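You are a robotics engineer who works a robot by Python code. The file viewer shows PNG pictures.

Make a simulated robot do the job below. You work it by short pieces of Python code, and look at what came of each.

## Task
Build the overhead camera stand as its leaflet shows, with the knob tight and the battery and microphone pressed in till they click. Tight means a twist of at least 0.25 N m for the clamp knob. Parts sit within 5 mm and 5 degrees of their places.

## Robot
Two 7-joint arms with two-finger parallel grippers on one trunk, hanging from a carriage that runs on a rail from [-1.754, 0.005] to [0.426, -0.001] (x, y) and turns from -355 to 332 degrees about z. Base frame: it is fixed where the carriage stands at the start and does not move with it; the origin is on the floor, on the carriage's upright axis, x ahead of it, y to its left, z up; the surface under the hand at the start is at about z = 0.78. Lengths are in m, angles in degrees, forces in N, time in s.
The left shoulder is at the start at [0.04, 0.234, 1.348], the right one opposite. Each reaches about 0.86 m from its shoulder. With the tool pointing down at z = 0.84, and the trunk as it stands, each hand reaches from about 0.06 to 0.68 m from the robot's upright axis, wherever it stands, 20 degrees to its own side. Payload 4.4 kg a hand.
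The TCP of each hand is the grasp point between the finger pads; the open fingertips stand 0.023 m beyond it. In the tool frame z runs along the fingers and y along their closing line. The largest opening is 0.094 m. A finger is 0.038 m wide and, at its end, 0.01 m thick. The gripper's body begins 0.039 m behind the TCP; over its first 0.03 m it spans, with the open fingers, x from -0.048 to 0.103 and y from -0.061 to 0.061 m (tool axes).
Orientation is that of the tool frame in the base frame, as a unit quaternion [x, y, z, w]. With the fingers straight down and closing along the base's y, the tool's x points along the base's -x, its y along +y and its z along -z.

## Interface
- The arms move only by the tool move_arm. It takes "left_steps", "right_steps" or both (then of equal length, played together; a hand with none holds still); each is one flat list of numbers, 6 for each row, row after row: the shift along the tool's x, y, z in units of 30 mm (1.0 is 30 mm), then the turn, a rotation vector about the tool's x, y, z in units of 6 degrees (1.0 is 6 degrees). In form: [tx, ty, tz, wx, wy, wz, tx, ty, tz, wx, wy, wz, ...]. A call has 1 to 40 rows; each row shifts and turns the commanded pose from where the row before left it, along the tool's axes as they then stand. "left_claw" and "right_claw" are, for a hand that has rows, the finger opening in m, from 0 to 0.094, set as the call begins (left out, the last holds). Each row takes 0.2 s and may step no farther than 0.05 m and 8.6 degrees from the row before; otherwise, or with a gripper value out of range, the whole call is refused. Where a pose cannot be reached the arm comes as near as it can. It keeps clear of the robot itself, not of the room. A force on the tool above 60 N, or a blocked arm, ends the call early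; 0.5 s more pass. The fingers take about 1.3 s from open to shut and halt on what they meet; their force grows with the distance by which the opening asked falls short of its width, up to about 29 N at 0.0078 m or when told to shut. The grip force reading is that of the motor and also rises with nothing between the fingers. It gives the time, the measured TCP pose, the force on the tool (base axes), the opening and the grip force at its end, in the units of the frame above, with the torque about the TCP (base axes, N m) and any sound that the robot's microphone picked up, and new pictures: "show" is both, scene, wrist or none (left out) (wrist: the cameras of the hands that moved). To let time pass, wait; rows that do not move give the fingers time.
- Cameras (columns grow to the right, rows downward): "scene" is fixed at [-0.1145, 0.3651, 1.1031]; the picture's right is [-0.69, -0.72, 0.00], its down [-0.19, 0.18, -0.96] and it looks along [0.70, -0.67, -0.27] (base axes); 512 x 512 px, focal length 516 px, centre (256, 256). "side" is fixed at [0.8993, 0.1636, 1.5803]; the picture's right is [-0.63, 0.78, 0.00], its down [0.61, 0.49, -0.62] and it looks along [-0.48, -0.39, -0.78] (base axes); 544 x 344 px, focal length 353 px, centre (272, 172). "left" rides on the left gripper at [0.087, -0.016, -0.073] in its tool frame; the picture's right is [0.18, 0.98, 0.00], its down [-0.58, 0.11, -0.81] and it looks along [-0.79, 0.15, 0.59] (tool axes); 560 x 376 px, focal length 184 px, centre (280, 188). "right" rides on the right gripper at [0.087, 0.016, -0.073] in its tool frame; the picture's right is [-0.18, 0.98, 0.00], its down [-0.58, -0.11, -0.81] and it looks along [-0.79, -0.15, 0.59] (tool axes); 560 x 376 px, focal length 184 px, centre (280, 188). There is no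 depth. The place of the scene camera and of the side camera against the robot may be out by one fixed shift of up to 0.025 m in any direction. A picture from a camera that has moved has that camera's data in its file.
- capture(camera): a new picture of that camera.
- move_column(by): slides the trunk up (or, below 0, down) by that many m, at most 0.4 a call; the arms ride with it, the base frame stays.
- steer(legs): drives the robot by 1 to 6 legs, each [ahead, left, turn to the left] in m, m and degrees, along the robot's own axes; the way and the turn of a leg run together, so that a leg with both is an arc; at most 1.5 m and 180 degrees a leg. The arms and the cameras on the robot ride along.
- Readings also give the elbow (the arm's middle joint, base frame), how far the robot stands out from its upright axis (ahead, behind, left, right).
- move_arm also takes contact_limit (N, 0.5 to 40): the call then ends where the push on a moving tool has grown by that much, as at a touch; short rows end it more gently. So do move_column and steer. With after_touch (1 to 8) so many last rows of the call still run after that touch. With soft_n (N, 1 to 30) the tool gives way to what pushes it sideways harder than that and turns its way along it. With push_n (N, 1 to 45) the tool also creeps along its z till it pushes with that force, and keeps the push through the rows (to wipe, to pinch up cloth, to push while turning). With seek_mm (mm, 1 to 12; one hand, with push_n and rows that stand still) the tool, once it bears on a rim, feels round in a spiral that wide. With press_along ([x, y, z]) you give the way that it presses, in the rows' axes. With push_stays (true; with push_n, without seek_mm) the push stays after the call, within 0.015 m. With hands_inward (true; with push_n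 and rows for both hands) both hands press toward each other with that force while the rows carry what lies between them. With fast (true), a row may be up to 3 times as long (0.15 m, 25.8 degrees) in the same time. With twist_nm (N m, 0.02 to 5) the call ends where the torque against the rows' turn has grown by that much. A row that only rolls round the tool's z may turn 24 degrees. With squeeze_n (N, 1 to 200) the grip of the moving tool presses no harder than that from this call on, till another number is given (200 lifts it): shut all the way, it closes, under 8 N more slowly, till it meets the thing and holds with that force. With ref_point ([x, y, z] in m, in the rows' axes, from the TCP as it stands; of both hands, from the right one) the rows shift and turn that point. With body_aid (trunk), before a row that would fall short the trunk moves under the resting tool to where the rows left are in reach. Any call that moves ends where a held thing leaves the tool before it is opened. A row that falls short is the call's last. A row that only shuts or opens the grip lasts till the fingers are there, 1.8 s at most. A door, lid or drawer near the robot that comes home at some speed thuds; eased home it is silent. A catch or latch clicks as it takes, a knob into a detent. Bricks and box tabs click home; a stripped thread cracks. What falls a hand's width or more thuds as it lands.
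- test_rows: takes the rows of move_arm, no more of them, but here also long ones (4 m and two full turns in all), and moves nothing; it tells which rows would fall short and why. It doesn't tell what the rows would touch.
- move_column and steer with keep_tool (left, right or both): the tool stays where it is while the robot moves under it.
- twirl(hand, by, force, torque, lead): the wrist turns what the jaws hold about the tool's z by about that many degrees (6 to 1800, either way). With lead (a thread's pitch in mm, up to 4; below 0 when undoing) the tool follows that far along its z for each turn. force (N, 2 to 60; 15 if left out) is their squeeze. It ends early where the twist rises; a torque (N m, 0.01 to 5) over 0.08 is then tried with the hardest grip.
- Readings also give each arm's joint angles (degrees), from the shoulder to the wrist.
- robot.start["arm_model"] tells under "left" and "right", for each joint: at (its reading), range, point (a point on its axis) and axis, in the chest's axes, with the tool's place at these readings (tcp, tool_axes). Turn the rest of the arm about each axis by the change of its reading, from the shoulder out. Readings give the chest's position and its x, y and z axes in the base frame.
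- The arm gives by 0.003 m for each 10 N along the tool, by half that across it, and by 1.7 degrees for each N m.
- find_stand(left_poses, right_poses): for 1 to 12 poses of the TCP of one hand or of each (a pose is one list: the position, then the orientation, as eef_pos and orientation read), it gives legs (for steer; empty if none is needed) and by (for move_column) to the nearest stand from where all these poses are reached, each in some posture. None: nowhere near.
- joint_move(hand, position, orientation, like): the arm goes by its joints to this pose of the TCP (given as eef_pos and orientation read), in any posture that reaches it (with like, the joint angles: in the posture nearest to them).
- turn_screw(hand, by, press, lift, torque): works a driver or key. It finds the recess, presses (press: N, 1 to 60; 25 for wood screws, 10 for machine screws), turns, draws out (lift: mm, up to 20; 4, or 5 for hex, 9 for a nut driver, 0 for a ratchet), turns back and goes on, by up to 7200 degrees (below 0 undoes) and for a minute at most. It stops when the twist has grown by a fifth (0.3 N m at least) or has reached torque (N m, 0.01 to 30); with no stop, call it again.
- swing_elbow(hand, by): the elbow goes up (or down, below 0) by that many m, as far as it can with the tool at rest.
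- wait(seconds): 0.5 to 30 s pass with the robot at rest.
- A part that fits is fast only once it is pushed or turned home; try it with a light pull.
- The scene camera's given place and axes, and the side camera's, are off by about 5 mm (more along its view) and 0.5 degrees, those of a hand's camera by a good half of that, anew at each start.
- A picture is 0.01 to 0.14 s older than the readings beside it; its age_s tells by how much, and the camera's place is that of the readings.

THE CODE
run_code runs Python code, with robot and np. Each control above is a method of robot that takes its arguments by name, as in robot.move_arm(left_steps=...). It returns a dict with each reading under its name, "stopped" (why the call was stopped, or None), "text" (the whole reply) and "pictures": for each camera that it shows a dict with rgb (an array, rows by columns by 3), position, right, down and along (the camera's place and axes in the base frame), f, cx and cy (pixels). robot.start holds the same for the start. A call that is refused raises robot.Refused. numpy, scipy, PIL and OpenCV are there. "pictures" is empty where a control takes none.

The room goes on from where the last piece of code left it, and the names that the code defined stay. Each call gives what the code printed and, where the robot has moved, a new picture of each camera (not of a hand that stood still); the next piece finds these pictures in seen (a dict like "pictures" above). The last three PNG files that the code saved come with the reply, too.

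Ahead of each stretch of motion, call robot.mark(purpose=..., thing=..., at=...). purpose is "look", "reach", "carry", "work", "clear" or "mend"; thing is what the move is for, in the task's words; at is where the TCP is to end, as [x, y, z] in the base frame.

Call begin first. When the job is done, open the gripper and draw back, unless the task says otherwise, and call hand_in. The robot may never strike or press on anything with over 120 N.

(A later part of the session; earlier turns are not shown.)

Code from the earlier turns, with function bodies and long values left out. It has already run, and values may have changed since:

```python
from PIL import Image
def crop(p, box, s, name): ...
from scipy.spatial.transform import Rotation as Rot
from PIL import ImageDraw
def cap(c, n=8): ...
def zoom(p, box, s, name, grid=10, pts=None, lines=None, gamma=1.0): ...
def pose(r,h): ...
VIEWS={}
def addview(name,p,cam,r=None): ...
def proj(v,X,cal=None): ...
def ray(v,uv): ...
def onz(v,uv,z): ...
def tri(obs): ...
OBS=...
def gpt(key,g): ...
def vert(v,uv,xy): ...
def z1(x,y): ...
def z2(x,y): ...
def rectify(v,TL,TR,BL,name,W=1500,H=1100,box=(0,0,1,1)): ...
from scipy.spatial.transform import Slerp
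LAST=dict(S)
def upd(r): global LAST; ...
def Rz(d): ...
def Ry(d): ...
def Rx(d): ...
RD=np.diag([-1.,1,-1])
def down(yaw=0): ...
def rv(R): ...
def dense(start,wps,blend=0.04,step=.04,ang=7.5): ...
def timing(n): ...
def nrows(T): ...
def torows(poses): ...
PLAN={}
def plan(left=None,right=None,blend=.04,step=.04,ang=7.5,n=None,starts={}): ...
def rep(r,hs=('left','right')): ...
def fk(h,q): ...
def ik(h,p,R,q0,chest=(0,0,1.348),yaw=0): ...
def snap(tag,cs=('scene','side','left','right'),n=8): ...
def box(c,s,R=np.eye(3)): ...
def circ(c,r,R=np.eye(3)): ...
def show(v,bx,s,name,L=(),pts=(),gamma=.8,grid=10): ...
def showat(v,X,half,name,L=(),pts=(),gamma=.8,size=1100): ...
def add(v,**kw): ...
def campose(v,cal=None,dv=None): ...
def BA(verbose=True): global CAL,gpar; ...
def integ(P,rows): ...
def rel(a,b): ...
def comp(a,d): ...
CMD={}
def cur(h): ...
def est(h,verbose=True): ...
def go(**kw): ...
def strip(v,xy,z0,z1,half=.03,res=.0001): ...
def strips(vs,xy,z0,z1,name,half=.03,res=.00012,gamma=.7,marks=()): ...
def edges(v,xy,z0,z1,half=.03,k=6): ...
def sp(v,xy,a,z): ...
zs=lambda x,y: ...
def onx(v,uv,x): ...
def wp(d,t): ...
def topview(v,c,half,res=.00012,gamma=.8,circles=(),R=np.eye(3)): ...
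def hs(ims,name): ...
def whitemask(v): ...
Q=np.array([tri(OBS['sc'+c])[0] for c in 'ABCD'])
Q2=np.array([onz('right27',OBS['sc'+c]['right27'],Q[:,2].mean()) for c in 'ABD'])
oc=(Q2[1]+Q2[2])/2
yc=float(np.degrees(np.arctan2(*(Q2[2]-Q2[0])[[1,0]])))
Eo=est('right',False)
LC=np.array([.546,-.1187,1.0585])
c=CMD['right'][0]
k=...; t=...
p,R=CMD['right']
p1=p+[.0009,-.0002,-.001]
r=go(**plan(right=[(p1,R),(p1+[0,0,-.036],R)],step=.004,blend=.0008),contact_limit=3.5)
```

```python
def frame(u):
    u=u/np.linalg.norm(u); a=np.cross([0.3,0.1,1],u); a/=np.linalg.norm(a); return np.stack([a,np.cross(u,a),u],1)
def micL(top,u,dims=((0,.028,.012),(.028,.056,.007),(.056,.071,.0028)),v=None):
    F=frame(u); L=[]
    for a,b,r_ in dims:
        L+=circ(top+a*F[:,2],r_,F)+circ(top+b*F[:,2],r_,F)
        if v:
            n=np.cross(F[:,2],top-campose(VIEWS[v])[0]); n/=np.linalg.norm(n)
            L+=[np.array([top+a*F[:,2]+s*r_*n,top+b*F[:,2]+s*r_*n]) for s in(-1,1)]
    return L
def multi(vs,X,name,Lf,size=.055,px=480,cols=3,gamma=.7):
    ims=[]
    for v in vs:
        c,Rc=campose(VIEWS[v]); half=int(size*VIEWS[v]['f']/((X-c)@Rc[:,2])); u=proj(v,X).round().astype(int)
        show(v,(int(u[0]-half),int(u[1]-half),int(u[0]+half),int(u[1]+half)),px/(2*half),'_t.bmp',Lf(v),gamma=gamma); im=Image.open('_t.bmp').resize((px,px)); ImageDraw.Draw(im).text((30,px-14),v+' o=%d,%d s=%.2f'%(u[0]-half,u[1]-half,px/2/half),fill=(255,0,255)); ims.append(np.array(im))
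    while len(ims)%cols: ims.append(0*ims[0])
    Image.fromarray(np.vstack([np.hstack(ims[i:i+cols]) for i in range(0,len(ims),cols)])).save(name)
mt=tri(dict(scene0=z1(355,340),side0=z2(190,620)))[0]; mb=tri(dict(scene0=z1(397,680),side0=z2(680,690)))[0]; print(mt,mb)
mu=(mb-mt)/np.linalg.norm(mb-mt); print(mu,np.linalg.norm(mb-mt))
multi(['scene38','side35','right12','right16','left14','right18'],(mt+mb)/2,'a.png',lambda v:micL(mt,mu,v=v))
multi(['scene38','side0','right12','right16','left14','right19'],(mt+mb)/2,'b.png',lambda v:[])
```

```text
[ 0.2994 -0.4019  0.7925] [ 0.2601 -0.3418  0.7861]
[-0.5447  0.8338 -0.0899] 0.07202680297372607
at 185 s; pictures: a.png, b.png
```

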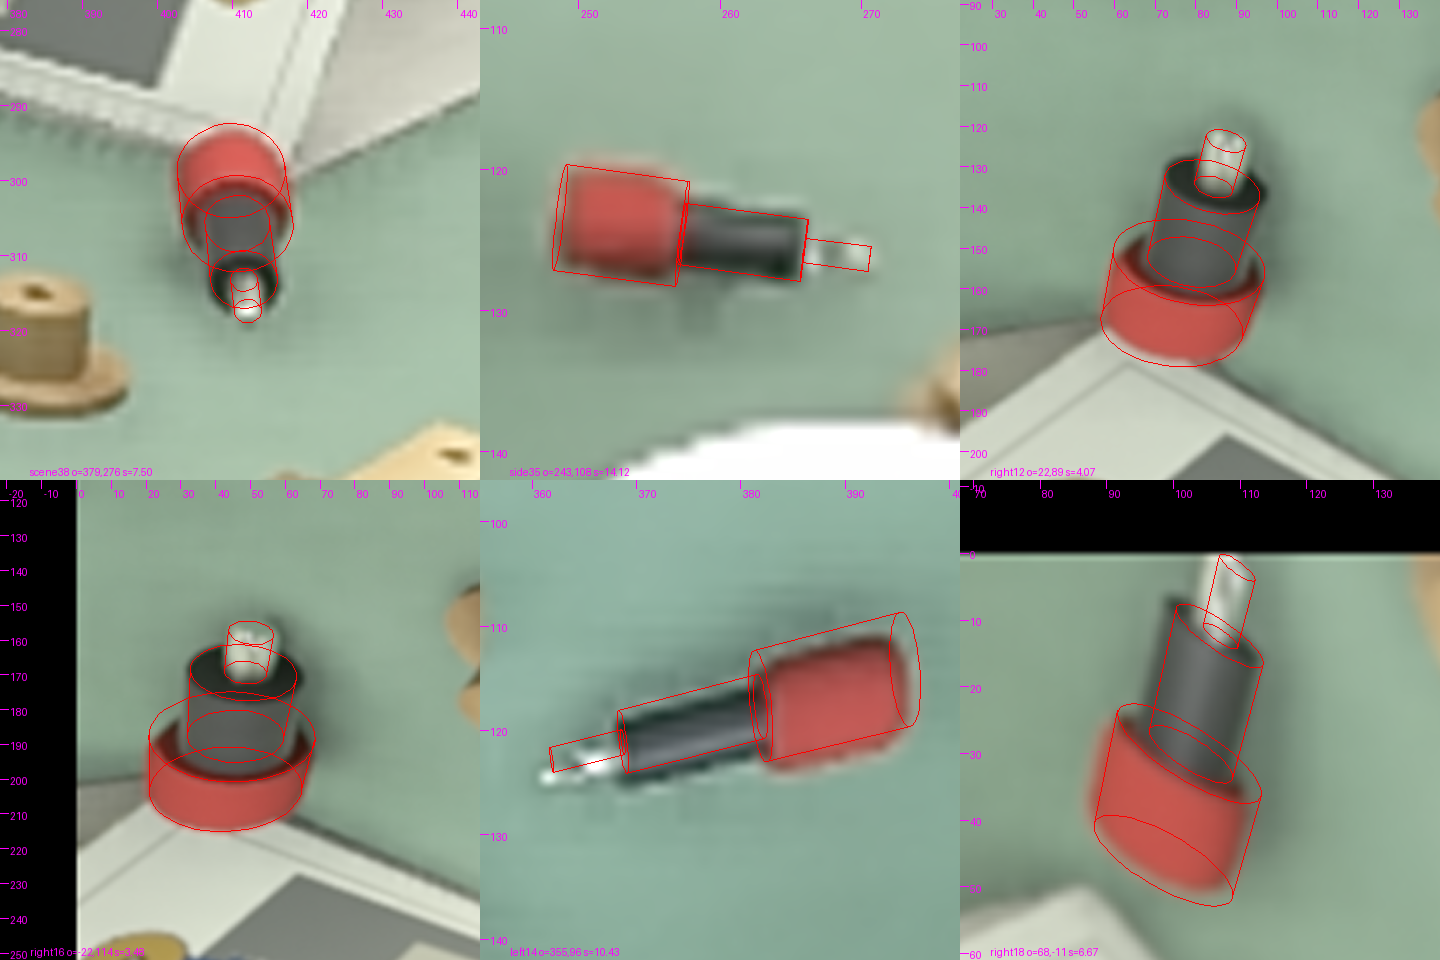

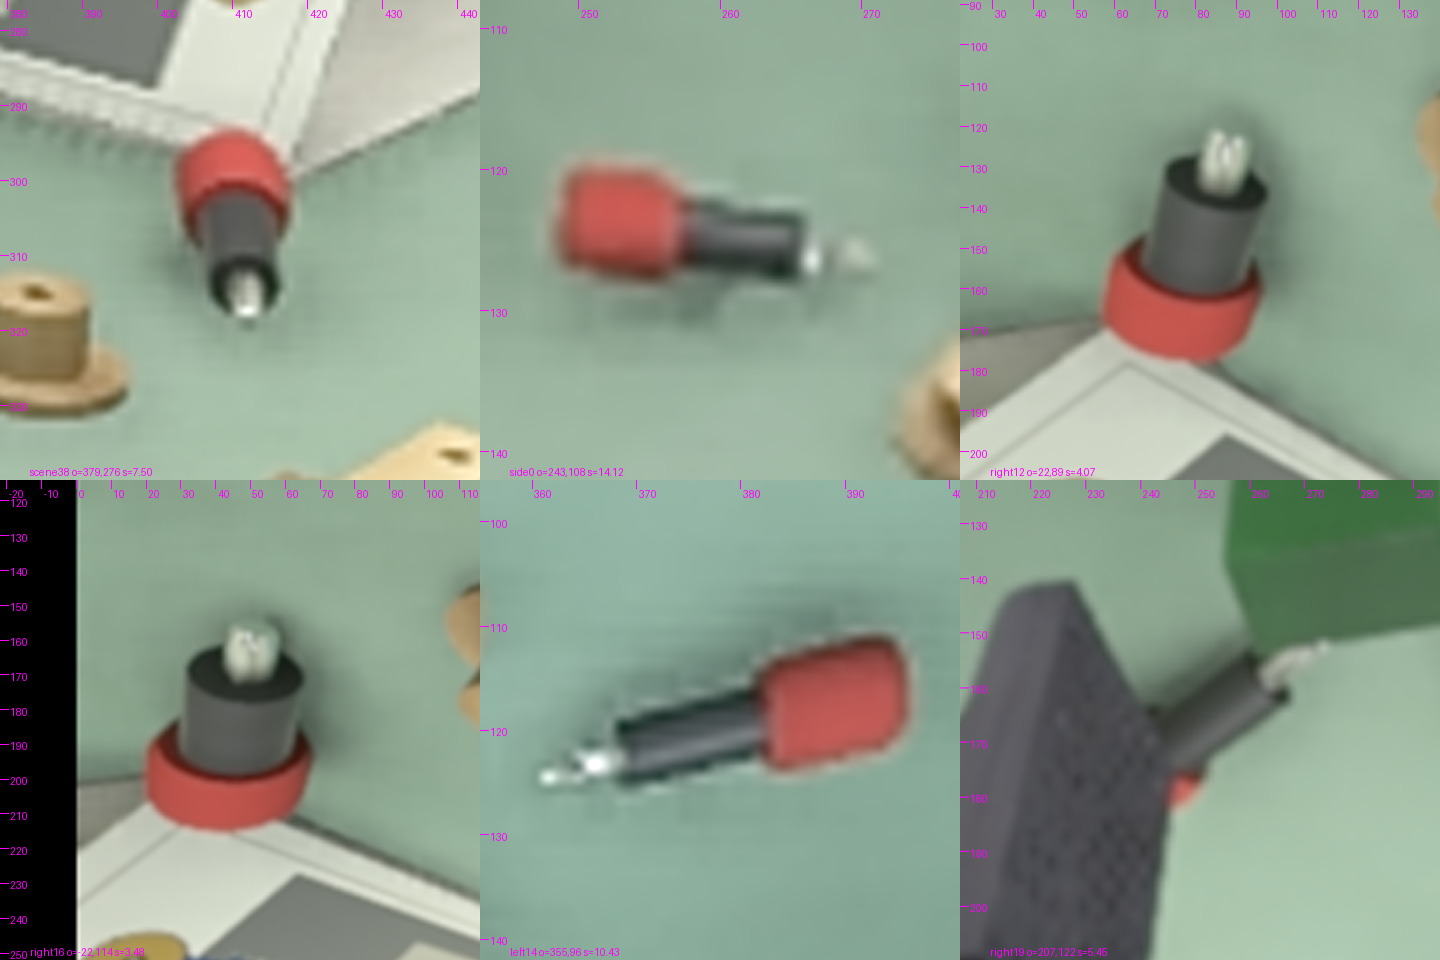

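```python
print('wall',onz('right19',(10,135),.78),onz('right19',(80,181),.78),onz('side0',(150+680/9,700/9),.78),onz('scene0',(500,286),.78))
uh=np.array([mu[0],mu[1],0]); uh/=np.linalg.norm(uh); sl=np.radians(7); u7=uh*np.cos(sl)+np.array([0,0,-np.sin(sl)])
zg=-uh*np.sin(sl)+np.array([0,0,-np.cos(sl)]); RG=np.stack([u7,np.cross(zg,u7),zg],1)
hc=mt+mu*.0145; hc[2]=.793; PG=hc-.0145*zg; print(hc,PG,RG)
RP=np.array([[0,0,-1],[-1,0,0],[0,1,0]],float).T; print(np.linalg.det(RP))
MS=tri(dict(side35=(242.2,179.4),scene38=sp('scene38',LC,-.041,1.0665))); print('mic socket',MS); MS=MS[0]
def dbox(X,lo,hi): return np.linalg.norm(np.maximum(0,np.maximum(np.array(lo)-X,X-np.array(hi))),axis=-1)
def dleaf(X,x0,x1):
    e=np.array([0,-.149,.261]); Ln=np.linalg.norm(e); e/=Ln; d=X-[0,-.435,.783]; s=np.clip(d@e,0,Ln); x=np.clip(X[:,0],x0,x1)
    return np.linalg.norm(d-s[:,None]*e-x[:,None]*[1,0,0],axis=1)
GP=np.array([[x,y,z] for x in(-.019,.019) for y in(-.04,.04) for z in(.023,-.03)]+[[x,y,z] for x in(-.028,.028) for y in(-.061,0,.061) for z in(-.039,-.095)]+[[x,y,z] for x in(.08,.12) for y in(-.005,.04) for z in(-.067,-.105)]+[[-.048,y,z] for y in(-.02,.02) for z in(-.05,-.09)])
def clear(h,poses,q,every=2):
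    ch=np.array([.2,-.001,1.348])
    for i,(p,R) in enumerate(poses):
        q,e,el=ik(h,p,R,q,ch); w=p-.162*R[:,2]
        X=np.vstack([p+GP@R.T,[w+(el-w)*t for t in np.linspace(0,1,8)]]); rad=np.r_[np.zeros(len(GP)),np.linspace(.05,.065,8)]
        d=dict(leaf=min((dleaf(X,.30,.72)-rad).min(),(dleaf(X,-.25,.19)-rad).min()),stand=min((dbox(X,(.315,-.142,1.03),(.635,-.094,1.088))-rad).min(),(dbox(X,(.49,-.172,1.02),(.6,-.065,1.059))-rad).min(),(dbox(X,(.445,-.135,1.03),(.47,-.1,1.112))-rad).min(),(dbox(X,(.378,-.137,.78),(.415,-.1,1.04))-rad).min()))
        if i%every==0 or i==len(poses)-1: print(i,p.round(3),R[:,2].round(2),q.round(0),round(e,1),el.round(2),{k:round(float(v),3) for k,v in d.items()})
    return q
p,R=CMD['right']
k1=plan(right=[((p[0],p[1],1.135),RD),((.545,-.25,1.13),down(-8)),((.41,-.33,.97),down(-35)),(PG-.085*zg,RG),(PG-.05*zg,RG)],blend=.025)
q=clear('right',PLAN['right']+[(PG,RG)],np.array(LAST['right_joint angles']))
print(robot.test_rows(**k1)['text'])
PP=MS+[0,-.0145,.0575+.006]
SL=Slerp([0,1],Rot.from_matrix([RG,RP])); print(np.linalg.norm(rv(RG.T@RP)))
k2=plan(right=[(PG+[0,.005,.06],RG),((.50,-.31,1.03),SL(.55).as_matrix()),(PP+[0,-.06,.03],RP),(PP+[0,0,.02],RP),(PP,RP)],starts={'right':(PG,RG)},blend=.03)
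q2=clear('right',PLAN['right'],q)
```

```text
wall [ 0.2176 -0.6265  0.78  ] [ 0.2985 -0.6281  0.78  ] [ 0.1619 -0.6347  0.78  ] [ 0.2317 -0.6232  0.78  ]
[ 0.2915 -0.3898  0.793 ] [ 0.2905 -0.3883  0.8074] [[-0.5428  0.8372  0.0666]
 [ 0.831   0.5469 -0.102 ]
 [-0.1219  0.     -0.9925]]
1.0
mic socket (array([ 0.6224, -0.1197,  1.0631]), array([-0.1, -0.5, -0.4,  0.3]))
0 [ 0.547 -0.12   1.085] [ 0.  0. -1.] [ 75.  39. -93. 132.  73. -88.  94.] 0.0 [ 0.54 -0.45  1.26] {'leaf': 0.195, 'stand': 0.003}
2 [ 0.547 -0.126  1.129] [ 0.  0. -1.] [ 88.  40. -99. 135.  81. -84.  96.] 0.0 [ 0.55 -0.45  1.33] {'leaf': 0.252, 'stand': 0.02}
4 [ 0.546 -0.198  1.132] [ 0.  0. -1.] [  90.   53. -102.  138.   81.  -82.   90.] 0.0 [ 0.49 -0.52  1.34] {'leaf': 0.241, 'stand': 0.026}
6 [ 0.529 -0.259  1.111] [ 0.  0. -1.] [  86.   66. -101.  140.   77.  -82.   87.] 0.0 [ 0.42 -0.56  1.33] {'leaf': 0.219, 'stand': 0.053}
8 [ 0.483 -0.287  1.056] [ 0.  0. -1.] [  71.   73. -100.  144.   63.  -78.   95.] 0.0 [ 0.37 -0.58  1.3 ] {'leaf': 0.182, 'stand': 0.061}
10 [ 0.436 -0.315  1.   ] [ 0.  0. -1.] [ 53.  79. -98. 144.  49. -72. 102.] 0.0 [ 0.32 -0.6   1.28] {'leaf': 0.155, 'stand': 0.078}
12 [ 0.382 -0.341  0.952] [ 0.02 -0.02 -1.  ] [ 36.  82. -96. 142.  33. -65. 115.] 0.0 [ 0.28 -0.6   1.28] {'leaf': 0.117, 'stand': 0.089}
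14 [ 0.319 -0.366  0.913] [ 0.05 -0.07 -1.  ] [ 17.  84. -93. 139.  13. -60. 134.] 0.0 [ 0.26 -0.6   1.28] {'leaf': 0.078, 'stand': 0.111}
16 [ 0.286 -0.382  0.869] [ 0.07 -0.1  -0.99] [ -1.  80. -82. 132.   3. -57. 143.] 0.0 [ 0.24 -0.6   1.26] {'leaf': 0.056, 'stand': 0.146}
18 [ 0.291 -0.388  0.807] [ 0.07 -0.1  -0.99] [-12.  73. -69. 120.   5. -53. 137.] 0.0 [ 0.22 -0.58  1.21] {'leaf': 0.032, 'stand': 0.173}
every row is in reach
155.3246699406154
0 [ 0.291 -0.388  0.807] [ 0.07 -0.1  -0.99] [-17.  72. -63. 120.   5. -53. 135.] 0.0 [ 0.21 -0.58  1.21] {'leaf': 0.032, 'stand': 0.173}
2 [ 0.292 -0.384  0.857] [ 0.08 -0.1  -0.99] [-23.  77. -56. 129.   5. -56. 136.] 0.0 [ 0.21 -0.6   1.24] {'leaf': 0.046, 'stand': 0.152}
4 [ 0.323 -0.372  0.893] [ 0.23 -0.03 -0.97] [-24.  82. -55. 135.  -3. -53. 134.] 0.0 [ 0.22 -0.6   1.27] {'leaf': 0.061, 'stand': 0.139}
6 [ 0.36  -0.359  0.921] [ 0.39  0.08 -0.92] [-22.  85. -55. 138. -13. -47. 133.] 0.0 [ 0.24 -0.61  1.29] {'leaf': 0.085, 'stand': 0.14}
8 [ 0.397 -0.346  0.95 ] [ 0.51  0.21 -0.84] [-18.  88. -56. 139. -23. -40. 133.] 0.0 [ 0.25 -0.61  1.31] {'leaf': 0.105, 'stand': 0.141}
10 [ 0.433 -0.333  0.978] [ 0.59  0.35 -0.73] [-13.  91. -56. 138. -34. -31. 136.] 0.0 [ 0.25 -0.61  1.32] {'leaf': 0.121, 'stand': 0.131}
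12 [ 0.47  -0.32   1.007] [ 0.62  0.5  -0.6 ] [ -6.  91. -57. 136. -50. -21. 144.] 0.0 [ 0.26 -0.61  1.33] {'leaf': 0.121, 'stand': 0.104}
14 [ 0.505 -0.305  1.035] [ 0.6   0.65 -0.47] [  1.  90. -55. 133. -83. -13. 170.] 0.0 [ 0.26 -0.61  1.32] {'leaf': 0.119, 'stand': 0.086}
16 [ 0.531 -0.281  1.062] [ 0.53  0.78 -0.34] [-34.  67.  -1. 130. -62.  18. 137.] 0.0 [ 0.19 -0.58  1.21] {'leaf': 0.09, 'stand': 0.065}
18 [ 0.557 -0.256  1.089] [ 0.42  0.88 -0.21] [-18.  65. -10. 127. -50.  28. 120.] 0.0 [ 0.22 -0.57  1.18] {'leaf': 0.076, 'stand': 0.051}
20 [ 0.583 -0.231  1.116] [ 0.27  0.96 -0.11] [ -3.  60. -17. 122. -46.  39. 112.] 0.0 [ 0.26 -0.55  1.15] {'leaf': 0.053, 'stand': 0.053}
22 [ 0.61  -0.206  1.143] [ 0.09  1.   -0.03] [ 11.  53. -23. 116. -44.  51. 105.] 0.0 [ 0.31 -0.53  1.12] {'leaf': 0.032, 'stand': 0.055}
24 [ 0.622 -0.154  1.15 ] [0. 1. 0.] [ 19.  47. -31. 113. -48.  52. 104.] 0.0 [ 0.35 -0.5   1.1 ] {'leaf': 0.04, 'stand': 0.043}
26 [ 0.622 -0.134  1.127] [0. 1. 0.] [ 20.  45. -34. 112. -49.  51. 102.] 0.0 [ 0.36 -0.49  1.09] {'leaf': 0.045, 'stand': 0.02}
at 185 s; pictures: scene, side
```

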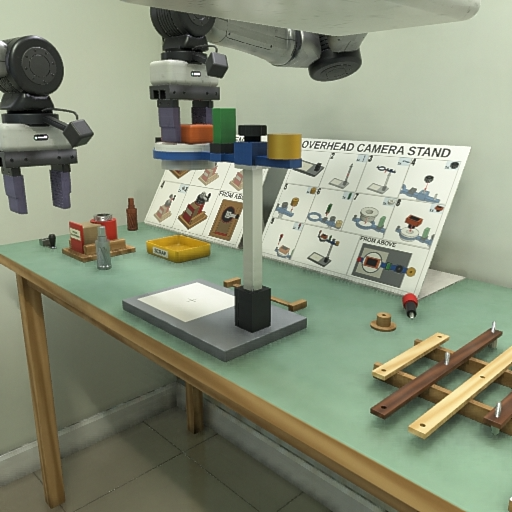

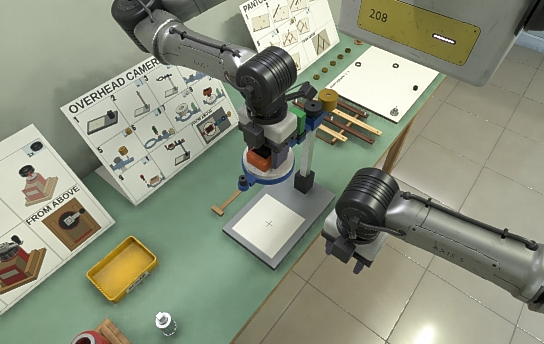

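```python
show('scene38',(40,360,400,512),4,'a.png',gamma=.6)
show('scene0',(100,0,260,260),4,'b.png',gamma=1.2)
show('right19',(0,90,220,376),4,'c.png',gamma=.7)
```

```text
at 185 s; pictures: a.png, b.png, c.png
```

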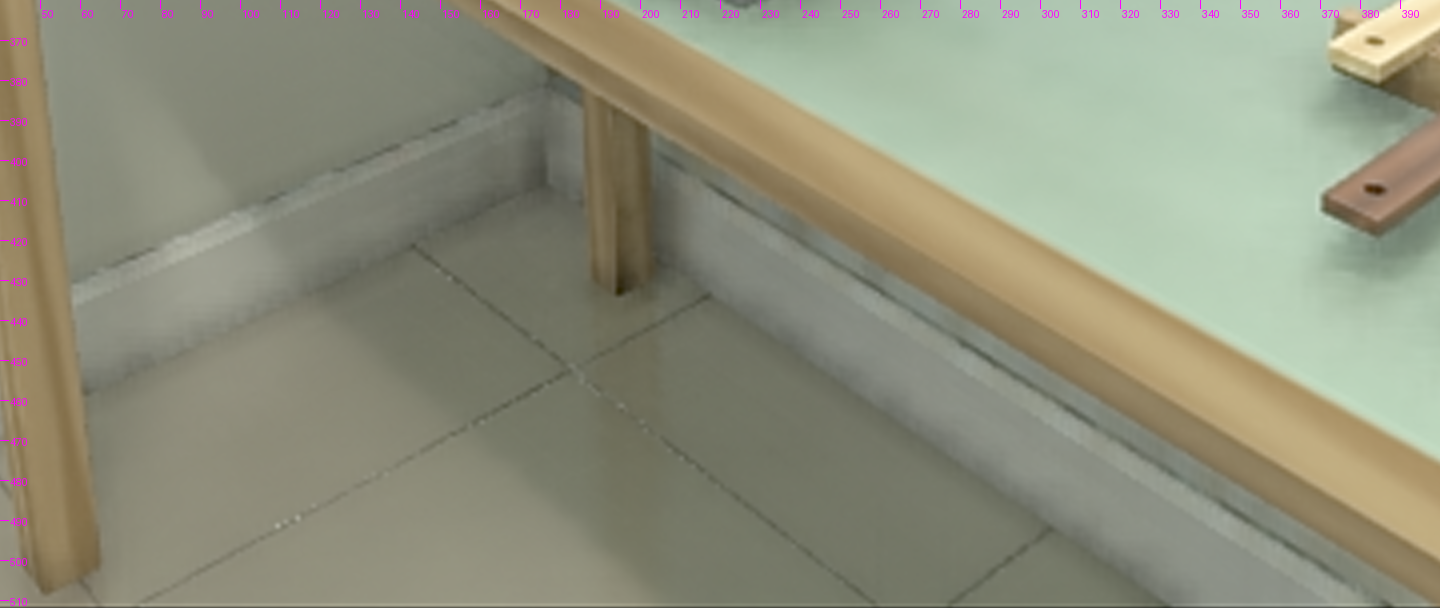

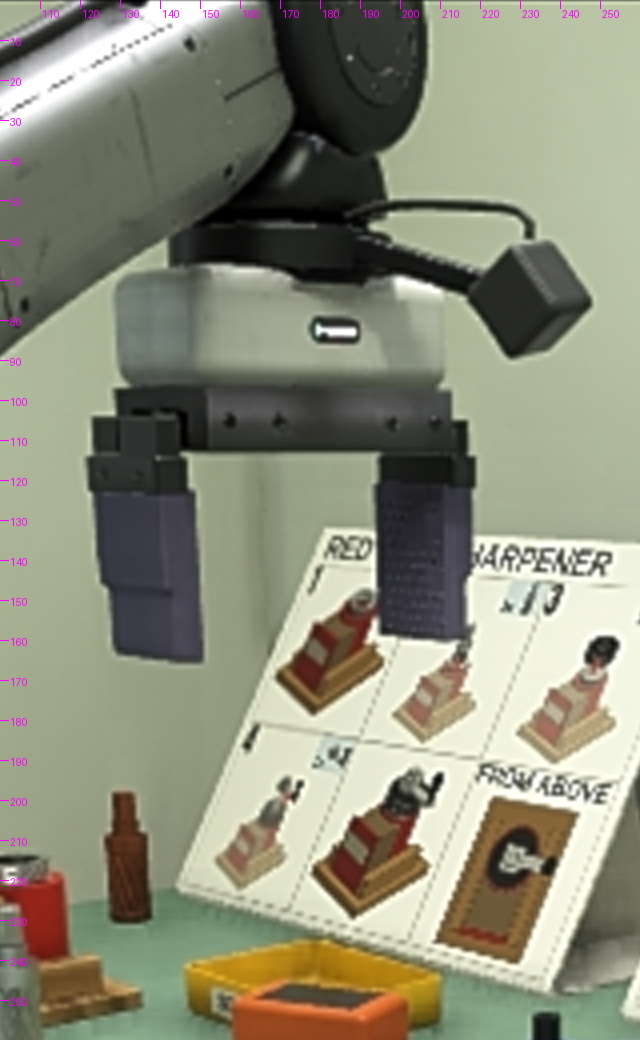

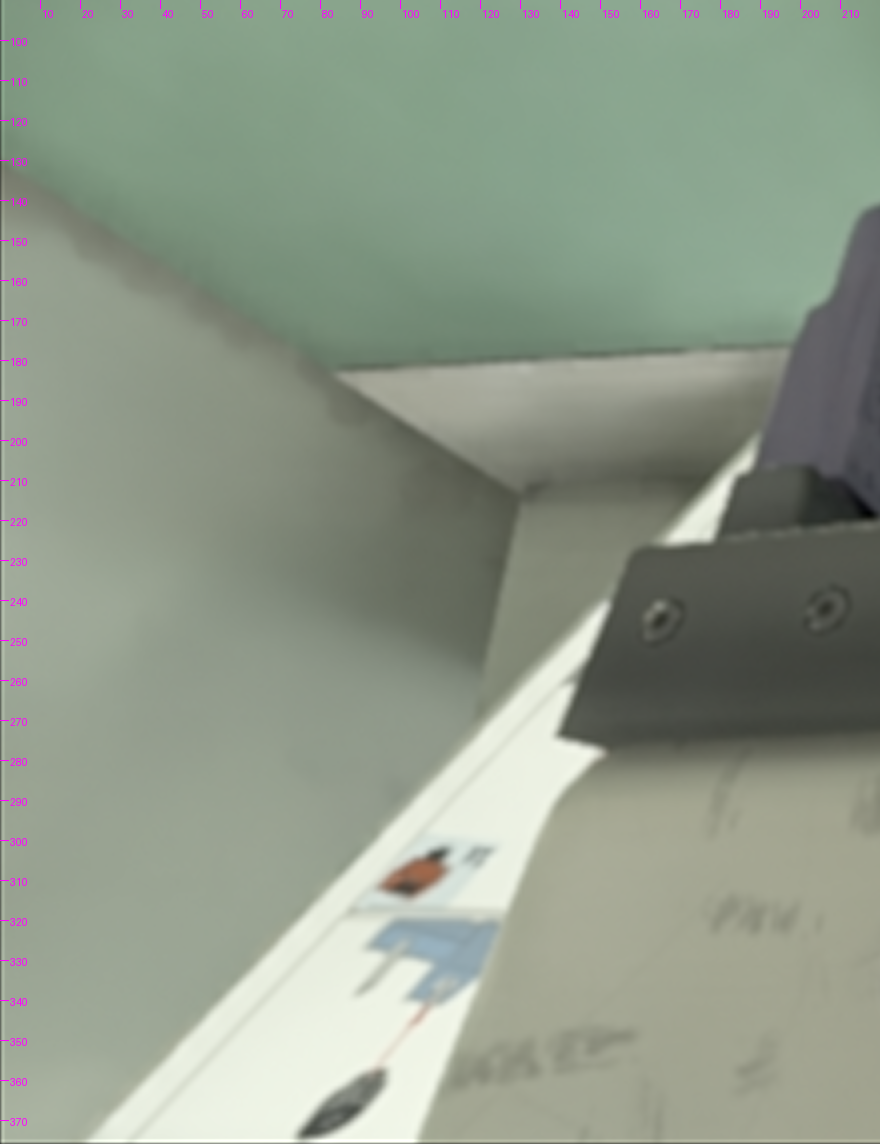

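```python
print([onz('scene38',(40+x/4,360+y/4),0) for x,y in[(546,187),(712,295),(1053,527),(620,295),(50,592)]])
def clear(h,poses,q,every=2,ch=(.2,-.001,1.348),yaw=0):
    ch=np.array(ch)
    for i,(p,R) in enumerate(poses):
        q,e,el=ik(h,p,R,q,ch,yaw); w=p-.162*R[:,2]
        X=np.vstack([p+GP@R.T,[w+(el-w)*t for t in np.linspace(0,1,8)]]); rad=np.r_[np.zeros(len(GP)),np.linspace(.05,.075,8)]
        d=dict(leaf=min((dleaf(X,.30,.72)-rad).min(),(dleaf(X,-.25,.19)-rad).min()),stand=min((dbox(X,(.315,-.142,1.03),(.635,-.094,1.088))-rad).min(),(dbox(X,(.49,-.172,1.02),(.6,-.065,1.059))-rad).min(),(dbox(X,(.445,-.135,1.03),(.47,-.1,1.112))-rad).min(),(dbox(X,(.378,-.137,.78),(.415,-.1,1.04))-rad).min()))
        if i%every==0 or i==len(poses)-1: print(i,p.round(3),R[:,2].round(2),q.round(0),round(e,1),el.round(3),{k:round(float(v),3) for k,v in d.items()})
    return q
for dz in (.12,.17):
    print('dz',dz); ch=(.2,-.001,1.348+dz)
    plan(right=[((.545,-.25,1.15),down(-8)),((.41,-.32,.97),down(-35)),(PG-.085*zg,RG),(PG-.05*zg,RG)],blend=.025,starts={'right':(p+[0,0,dz],R)})
    q=clear('right',PLAN['right']+[(PG,RG)],np.array(LAST['right_joint angles']),3,ch)
    plan(right=[(PG+[0,.005,.06],RG),((.50,-.30,1.0),SL(.55).as_matrix()),(PP+[0,-.06,.03],RP),(PP+[0,0,.02],RP),(PP,RP)],starts={'right':(PG,RG)},blend=.03)
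    q2=clear('right',PLAN['right'],q,3,ch)
```

```text
[array([ 1.3694, -0.6354,  0.    ]), array([ 1.1231, -0.6391,  0.    ]), array([ 0.7205, -0.6367,  0.    ]), array([ 1.18  , -0.5801,  0.    ]), array([ 1.1811, -0.0641,  0.    ])]
dz 0.12
0 [ 0.547 -0.12   1.205] [ 0.  0. -1.] [ 75.  39. -93. 132.  73. -88.  94.] 0.0 [ 0.539 -0.447  1.384] {'leaf': 0.292, 'stand': 0.093}
3 [ 0.546 -0.204  1.169] [ 0.  0. -1.] [  75.   53. -101.  134.   68.  -80.   88.] 0.0 [ 0.479 -0.517  1.399] {'leaf': 0.286, 'stand': 0.062}
6 [ 0.505 -0.271  1.096] [ 0.  0. -1.] [ 58.  65. -98. 133.  54. -74.  90.] 0.0 [ 0.398 -0.561  1.366] {'leaf': 0.242, 'stand': 0.057}
9 [ 0.436 -0.306  1.005] [ 0.  0. -1.] [ 36.  68. -93. 128.  37. -64. 103.] 0.0 [ 0.337 -0.572  1.33 ] {'leaf': 0.172, 'stand': 0.07}
12 [ 0.352 -0.348  0.933] [ 0.04 -0.04 -1.  ] [ 11.  70. -85. 121.  17. -56. 123.] 0.0 [ 0.274 -0.575  1.311] {'leaf': 0.103, 'stand': 0.091}
15 [ 0.286 -0.382  0.869] [ 0.07 -0.1  -0.99] [-16.  64. -63. 109.   4. -49. 132.] 0.0 [ 0.2   -0.559  1.282] {'leaf': 0.056, 'stand': 0.146}
17 [ 0.291 -0.388  0.807] [ 0.07 -0.1  -0.99] [-19.  55. -56.  95.   6. -43. 123.] 0.0 [ 0.179 -0.526  1.238] {'leaf': 0.032, 'stand': 0.173}
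0 [ 0.291 -0.388  0.807] [ 0.07 -0.1  -0.99] [-21.  54. -53.  95.   6. -43. 121.] 0.0 [ 0.172 -0.524  1.237] {'leaf': 0.032, 'stand': 0.173}
3 [ 0.305 -0.378  0.877] [ 0.14 -0.07 -0.99] [-27.  61. -48. 110.   3. -48. 121.] 0.0 [ 0.167 -0.552  1.279] {'leaf': 0.051, 'stand': 0.142}
6 [ 0.36  -0.356  0.911] [ 0.39  0.08 -0.92] [-27.  64. -46. 115. -11. -38. 118.] 0.0 [ 0.175 -0.562  1.293] {'leaf': 0.083, 'stand': 0.139}
9 [ 0.415 -0.334  0.946] [ 0.55  0.28 -0.78] [-27.  65. -41. 115. -24. -24. 115.] 0.0 [ 0.181 -0.566  1.299] {'leaf': 0.111, 'stand': 0.143}
12 [ 0.47  -0.312  0.981] [ 0.62  0.5  -0.6 ] [-26.  62. -33. 113. -32.  -5. 108.] 0.0 [ 0.18  -0.559  1.287] {'leaf': 0.112, 'stand': 0.101}
15 [ 0.518 -0.284  1.023] [ 0.57  0.71 -0.4 ] [-20.  60. -29. 110. -32.  14.  97.] 0.0 [ 0.197 -0.55   1.268] {'leaf': 0.109, 'stand': 0.067}
18 [ 0.557 -0.251  1.073] [ 0.42  0.88 -0.21] [ -8.  57. -31. 108. -34.  30.  90.] 0.0 [ 0.235 -0.541  1.25 ] {'leaf': 0.115, 'stand': 0.04}
21 [ 0.597 -0.217  1.124] [ 0.18  0.98 -0.07] [  6.  52. -35. 103. -37.  48.  85.] 0.0 [ 0.289 -0.52   1.228] {'leaf': 0.119, 'stand': 0.05}
24 [ 0.622 -0.154  1.15 ] [0. 1. 0.] [ 17.  44. -40.  99. -42.  56.  83.] 0.0 [ 0.345 -0.481  1.203] {'leaf': 0.115, 'stand': 0.043}
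26 [ 0.622 -0.134  1.127] [0. 1. 0.] [ 17.  41. -42.  96. -43.  55.  81.] 0.0 [ 0.349 -0.464  1.19 ] {'leaf': 0.114, 'stand': 0.02}
dz 0.17
0 [ 0.547 -0.12   1.255] [ 0.  0. -1.] [ 75.  39. -93. 132.  73. -88.  94.] 0.0 [ 0.539 -0.447  1.434] {'leaf': 0.339, 'stand': 0.135}
3 [ 0.546 -0.189  1.199] [ 0.  0. -1.] [  72.   50. -101.  132.   65.  -80.   89.] 0.0 [ 0.489 -0.504  1.433] {'leaf': 0.322, 'stand': 0.088}
6 [ 0.522 -0.262  1.12 ] [ 0.  0. -1.] [ 56.  61. -97. 127.  53. -72.  86.] 0.0 [ 0.412 -0.547  1.398] {'leaf': 0.269, 'stand': 0.06}
9 [ 0.455 -0.296  1.03 ] [ 0.  0. -1.] [ 35.  64. -92. 122.  38. -64.  98.] 0.0 [ 0.351 -0.558  1.359] {'leaf': 0.193, 'stand': 0.067}
12 [ 0.38  -0.334  0.951] [ 0.02 -0.02 -1.  ] [ 14.  64. -85. 114.  23. -54. 114.] 0.0 [ 0.291 -0.558  1.332] {'leaf': 0.122, 'stand': 0.082}
15 [ 0.29  -0.377  0.892] [ 0.06 -0.1  -0.99] [-14.  60. -65. 104.   4. -47. 130.] 0.0 [ 0.203 -0.547  1.311] {'leaf': 0.067, 'stand': 0.132}
18 [ 0.291 -0.388  0.807] [ 0.07 -0.1  -0.99] [-18.  47. -54.  83.   6. -37. 118.] 0.0 [ 0.175 -0.494  1.253] {'leaf': 0.032, 'stand': 0.173}
0 [ 0.291 -0.388  0.807] [ 0.07 -0.1  -0.99] [-19.  47. -52.  83.   6. -38. 116.] 0.0 [ 0.169 -0.491  1.252] {'leaf': 0.032, 'stand': 0.173}
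3 [ 0.305 -0.378  0.877] [ 0.14 -0.07 -0.99] [-26.  54. -46. 100.   3. -43. 116.] 0.0 [ 0.156 -0.524  1.293] {'leaf': 0.051, 'stand': 0.142}
6 [ 0.36  -0.356  0.911] [ 0.39  0.08 -0.92] [-26.  56. -44. 104. -11. -32. 113.] 0.0 [ 0.159 -0.535  1.305] {'leaf': 0.083, 'stand': 0.139}
9 [ 0.415 -0.334  0.946] [ 0.55  0.28 -0.78] [-26.  57. -39. 106. -23. -18. 108.] 0.0 [ 0.163 -0.538  1.309] {'leaf': 0.111, 'stand': 0.143}
12 [ 0.47  -0.312  0.981] [ 0.62  0.5  -0.6 ] [-24.  55. -33. 103. -29.   0. 100.] 0.0 [ 0.17  -0.532  1.298] {'leaf': 0.123, 'stand': 0.101}
15 [ 0.518 -0.284  1.023] [ 0.57  0.71 -0.4 ] [-17.  53. -32. 101. -30.  18.  90.] 0.0 [ 0.196 -0.526  1.284] {'leaf': 0.121, 'stand': 0.067}
18 [ 0.557 -0.251  1.073] [ 0.42  0.88 -0.21] [ -7.  52. -34.  99. -33.  35.  84.] 0.0 [ 0.236 -0.519  1.272] {'leaf': 0.131, 'stand': 0.04}
21 [ 0.597 -0.217  1.124] [ 0.18  0.98 -0.07] [  6.  48. -37.  94. -37.  52.  79.] 0.0 [ 0.291 -0.501  1.257] {'leaf': 0.146, 'stand': 0.05}
24 [ 0.622 -0.154  1.15 ] [0. 1. 0.] [ 16.  41. -42.  91. -41.  59.  76.] 0.0 [ 0.345 -0.464  1.238] {'leaf': 0.154, 'stand': 0.043}
26 [ 0.622 -0.134  1.127] [0. 1. 0.] [ 16.  37. -44.  87. -42.  59.  74.] 0.0 [ 0.349 -0.446  1.226] {'leaf': 0.154, 'stand': 0.02}
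at 185 s; pictures: none, as the robot has not moved
```

```python
p,R=CMD['right']
robot.mark(purpose='clear',thing='camera',at=[.55,-.215,1.13])
r=go(right_steps=[0]*6,right_claw=0.064)
r=go(**plan(right=[((p[0],p[1],1.133),RD),((.555,-.19,1.13),down(-5))],blend=.015)); print(r['stands out'])
robot.mark(purpose='reach',thing='microphone',at=[float(x) for x in PG])
r=upd(robot.move_column(by=0.22,keep_tool='both')); rep(r); print(r['stands out'])
for h in('left','right'): CMD[h]=est(h)
ch=np.array(LAST['chest position'])
k1=plan(right=[((.54,-.26,1.12),down(-10)),((.41,-.32,.97),down(-35)),(PG-.085*zg,RG),(PG-.045*zg,RG)],blend=.025)
q=clear('right',PLAN['right']+[(PG,RG)],np.array(LAST['right_joint angles']),2,ch)
print(robot.test_rows(**k1)['text'])
snap('39',('scene','side','right'))
hs([topview(v,(.547,-.119,1.0865),.09,res=.00025) for v in('side39','right39')],'a.png')
```

```text
t 185.1 stopped: None
right [ 0.5464 -0.119   1.085 ] z [-0.     0.004 -1.   ] x [-1.    -0.004 -0.   ] F [-0.3, 0.4, -0.5] T [0.0, -0.01, 0.01] w 0.0635 g 0.0 q [65.5, 38.8, -83.1, 132.4, 70.1, -96.0, 91.2] elb [0.524, -0.4457, 1.2226]
chest [0.2003, -0.001, 1.3479] {'left_mean force': [0.11, -0.14, -0.15], 'right_mean force': [0.25, 0.01, -0.61], "right joints allow a turn about the tool's z of": [90.0, -270.0]}
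right read [ 0.5464 -0.119   1.085 ] fk [ 0.5461 -0.1202  1.0856] cam [ 0.5482 -0.1193  1.0855] cmd [ 0.5469 -0.1196  1.0854] | rot vs cmd [0.03 0.01 0.06] [ 0.01  0.05 -0.01] [-0.04 -0.05 -0.04]
t 186.3 stopped: None
right [ 0.553  -0.1886  1.13  ] z [ 0.     0.004 -1.   ] x [-0.996  0.092  0.   ] F [0.2, 0.1, -0.2] T [0.0, 0.01, -0.03] w 0.0635 g 0.1 q [68.4, 50.9, -76.8, 136.5, 78.0, -97.0, 88.5] elb [0.4855, -0.5064, 1.2559]
chest [0.2002, -0.0011, 1.3479] {"right joints allow a turn about the tool's z of": [80.0, -260.0]}
right read [ 0.553  -0.1886  1.13  ] fk [ 0.5517 -0.189   1.1313] cam [ 0.5525 -0.1875  1.1308] cmd [ 0.555 -0.19   1.13 ] | rot vs cmd [ 0.23 -0.01 -0.27] [ 0.07  0.07 -0.2 ] [ 0.03  0.07 -0.38]
[0.437, 0.094, 0.486, 0.578]
t 190.2 stopped: None
left [0.5891 0.101  0.9986] z [ 0.     0.002 -1.   ] x [-1.     0.006  0.   ] F [0.2, 0.4, -0.2] T [0.0, -0.03, -0.03] w 0.0478 g 0.1 q [47.5, 25.6, -100.2, 87.1, 48.9, -63.5, 75.0] elb [0.4943, 0.3679, 1.3264]
right [ 0.5527 -0.1876  1.1302] z [ 0.     0.002 -1.   ] x [-0.996  0.09   0.   ] F [-0.7, 0.3, -0.1] T [0.0, 0.01, -0.01] w 0.0635 g 0.1 q [49.5, 46.5, -91.0, 117.5, 50.5, -77.1, 81.2] elb [0.4512, -0.4843, 1.3846]
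chest [0.201, -0.0013, 1.566] {}
[0.437, 0.094, 0.443, 0.551]
left read [0.5891 0.101  0.9986] fk [0.5898 0.1006 0.9993] cam [0.5871 0.1004 0.9983] cmd [0.59 0.1  1.  ] | rot vs cmd [ 0.11 -0.   -0.34] [ 0.12  0.01 -0.27] [-0.08  0.03 -0.35]
right read [ 0.5527 -0.1876  1.1302] fk [ 0.5528 -0.1885  1.1302] cam [ 0.5527 -0.1875  1.1306] cmd [ 0.555 -0.19   1.13 ] | rot vs cmd [ 0.11 -0.   -0.16] [ 0.01  0.02 -0.29] [-0.02  0.07 -0.2 ]
0 [ 0.553 -0.188  1.13 ] [-0.  0. -1.] [ 50.  47. -91. 118.  51. -77.  81.] 0.0 [ 0.455 -0.486  1.385] {'leaf': 0.279, 'stand': 0.02}
2 [ 0.544 -0.237  1.123] [-0.  0. -1.] [ 48.  54. -91. 119.  50. -73.  80.] 0.0 [ 0.423 -0.519  1.399] {'leaf': 0.284, 'stand': 0.047}
4 [ 0.506 -0.276  1.08 ] [ 0.  0. -1.] [ 38.  58. -89. 117.  44. -67.  85.] 0.0 [ 0.38  -0.538  1.392] {'leaf': 0.236, 'stand': 0.06}
6 [ 0.457 -0.299  1.024] [ 0.  0. -1.] [ 27.  59. -87. 113.  35. -60.  94.] 0.0 [ 0.341 -0.541  1.372] {'leaf': 0.188, 'stand': 0.067}
8 [ 0.406 -0.322  0.969] [ 0. -0. -1.] [ 15.  58. -83. 106.  27. -52. 104.] 0.0 [ 0.303 -0.539  1.352] {'leaf': 0.141, 'stand': 0.077}
10 [ 0.346 -0.351  0.93 ] [ 0.04 -0.05 -1.  ] [  0.  58. -74. 101.  15. -48. 117.] 0.0 [ 0.25  -0.536  1.34 ] {'leaf': 0.098, 'stand': 0.094}
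12 [ 0.289 -0.379  0.889] [ 0.07 -0.1  -0.99] [-16.  53. -60.  92.   4. -42. 125.] 0.0 [ 0.187 -0.517  1.323] {'leaf': 0.065, 'stand': 0.134}
14 [ 0.288 -0.384  0.852] [ 0.07 -0.1  -0.99] [-18.  46. -54.  82.   5. -38. 118.] 0.0 [ 0.172 -0.489  1.298] {'leaf': 0.048, 'stand': 0.155}
15 [ 0.291 -0.388  0.807] [ 0.07 -0.1  -0.99] [-15.  40. -53.  69.   6. -31. 113.] 0.0 [ 0.18  -0.456  1.268] {'leaf': 0.032, 'stand': 0.173}
every row is in reach
at 190 s; pictures: scene, right, side, a.png
```

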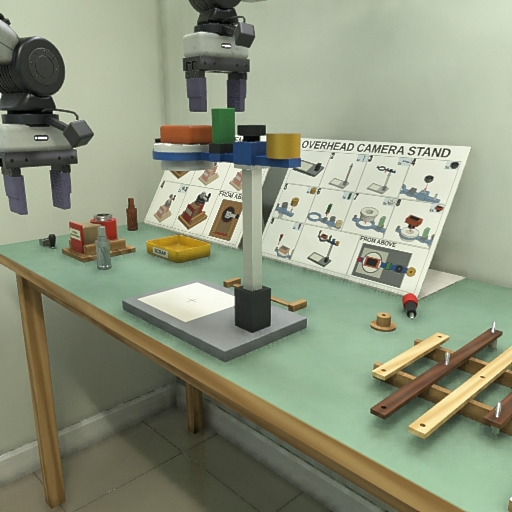

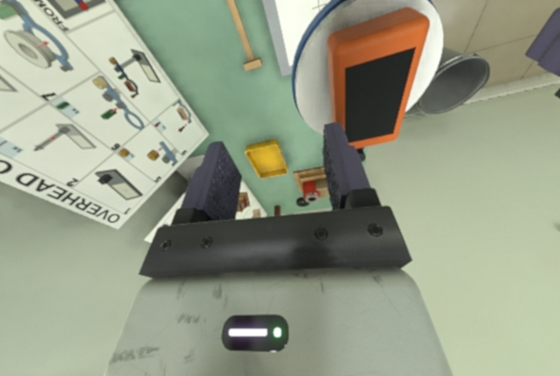

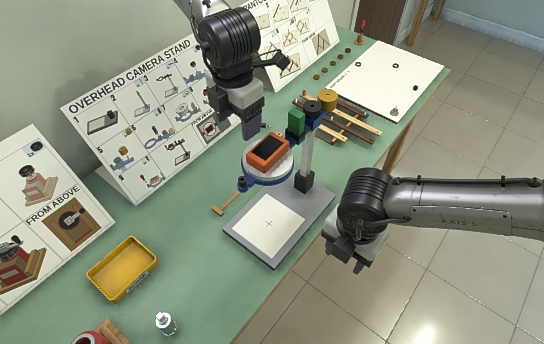

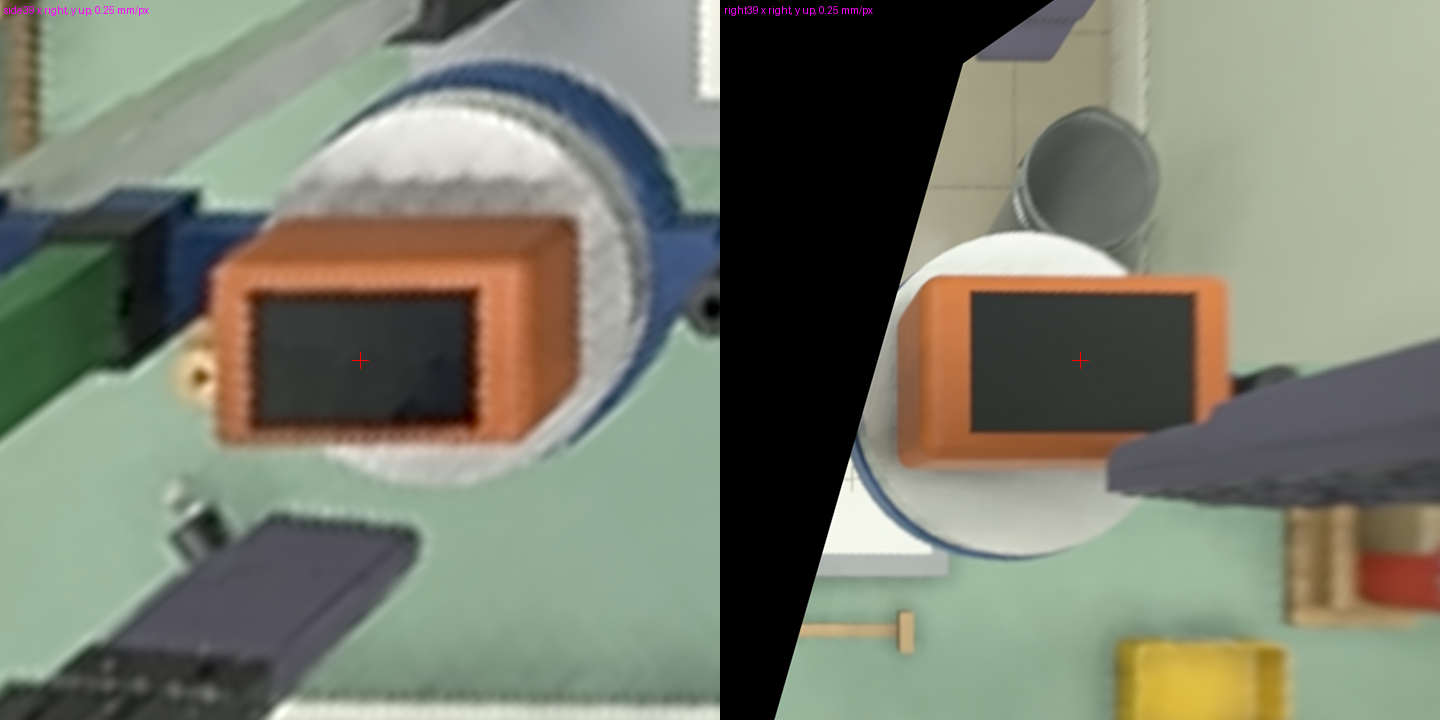

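```python
r=go(**k1,right_claw=0.042); print(r['stands out'])
snap('40',('scene','side','right'))
mt7=hc-u7*.0145
D=((0.003,.025,.012),(.028,.056,.0075),(.056,.072,.003))
show('right40',(200,30,360,190),7,'a.png',L=micL(mt7,u7,D,'right40'))
multi(['scene38','side35','right12','right16','right19','right40'],(mt+mb)/2,'b.png',lambda v:micL(mt7,u7,D,v=v))
```

```text
t 193.5 stopped: None
right [ 0.2884 -0.3837  0.8525] z [ 0.067 -0.102 -0.992] x [-0.543  0.831 -0.122] F [-0.2, 0.6, 0.0] T [0.01, 0.02, -0.04] w 0.0416 g 0.0 q [0.5, 51.0, -84.9, 81.7, 0.4, -36.5, 143.2] elb [0.2469, -0.5066, 1.3085]
chest [0.2009, -0.0003, 1.5683] {"right joints allow a turn about the tool's z of": [160.0, -360.0]}
right read [ 0.2884 -0.3837  0.8525] fk [ 0.287  -0.3845  0.8538] cam [ 0.2884 -0.3835  0.8528] cmd [ 0.2875 -0.3837  0.8521] | rot vs cmd [-0.01 -0.03  0.02] [-0.02 -0.06 -0.12] [ 0.02 -0.1  -0.08]
[0.437, 0.094, 0.442, 0.577]
at 194 s; pictures: scene, right, side, a.png, b.png
```

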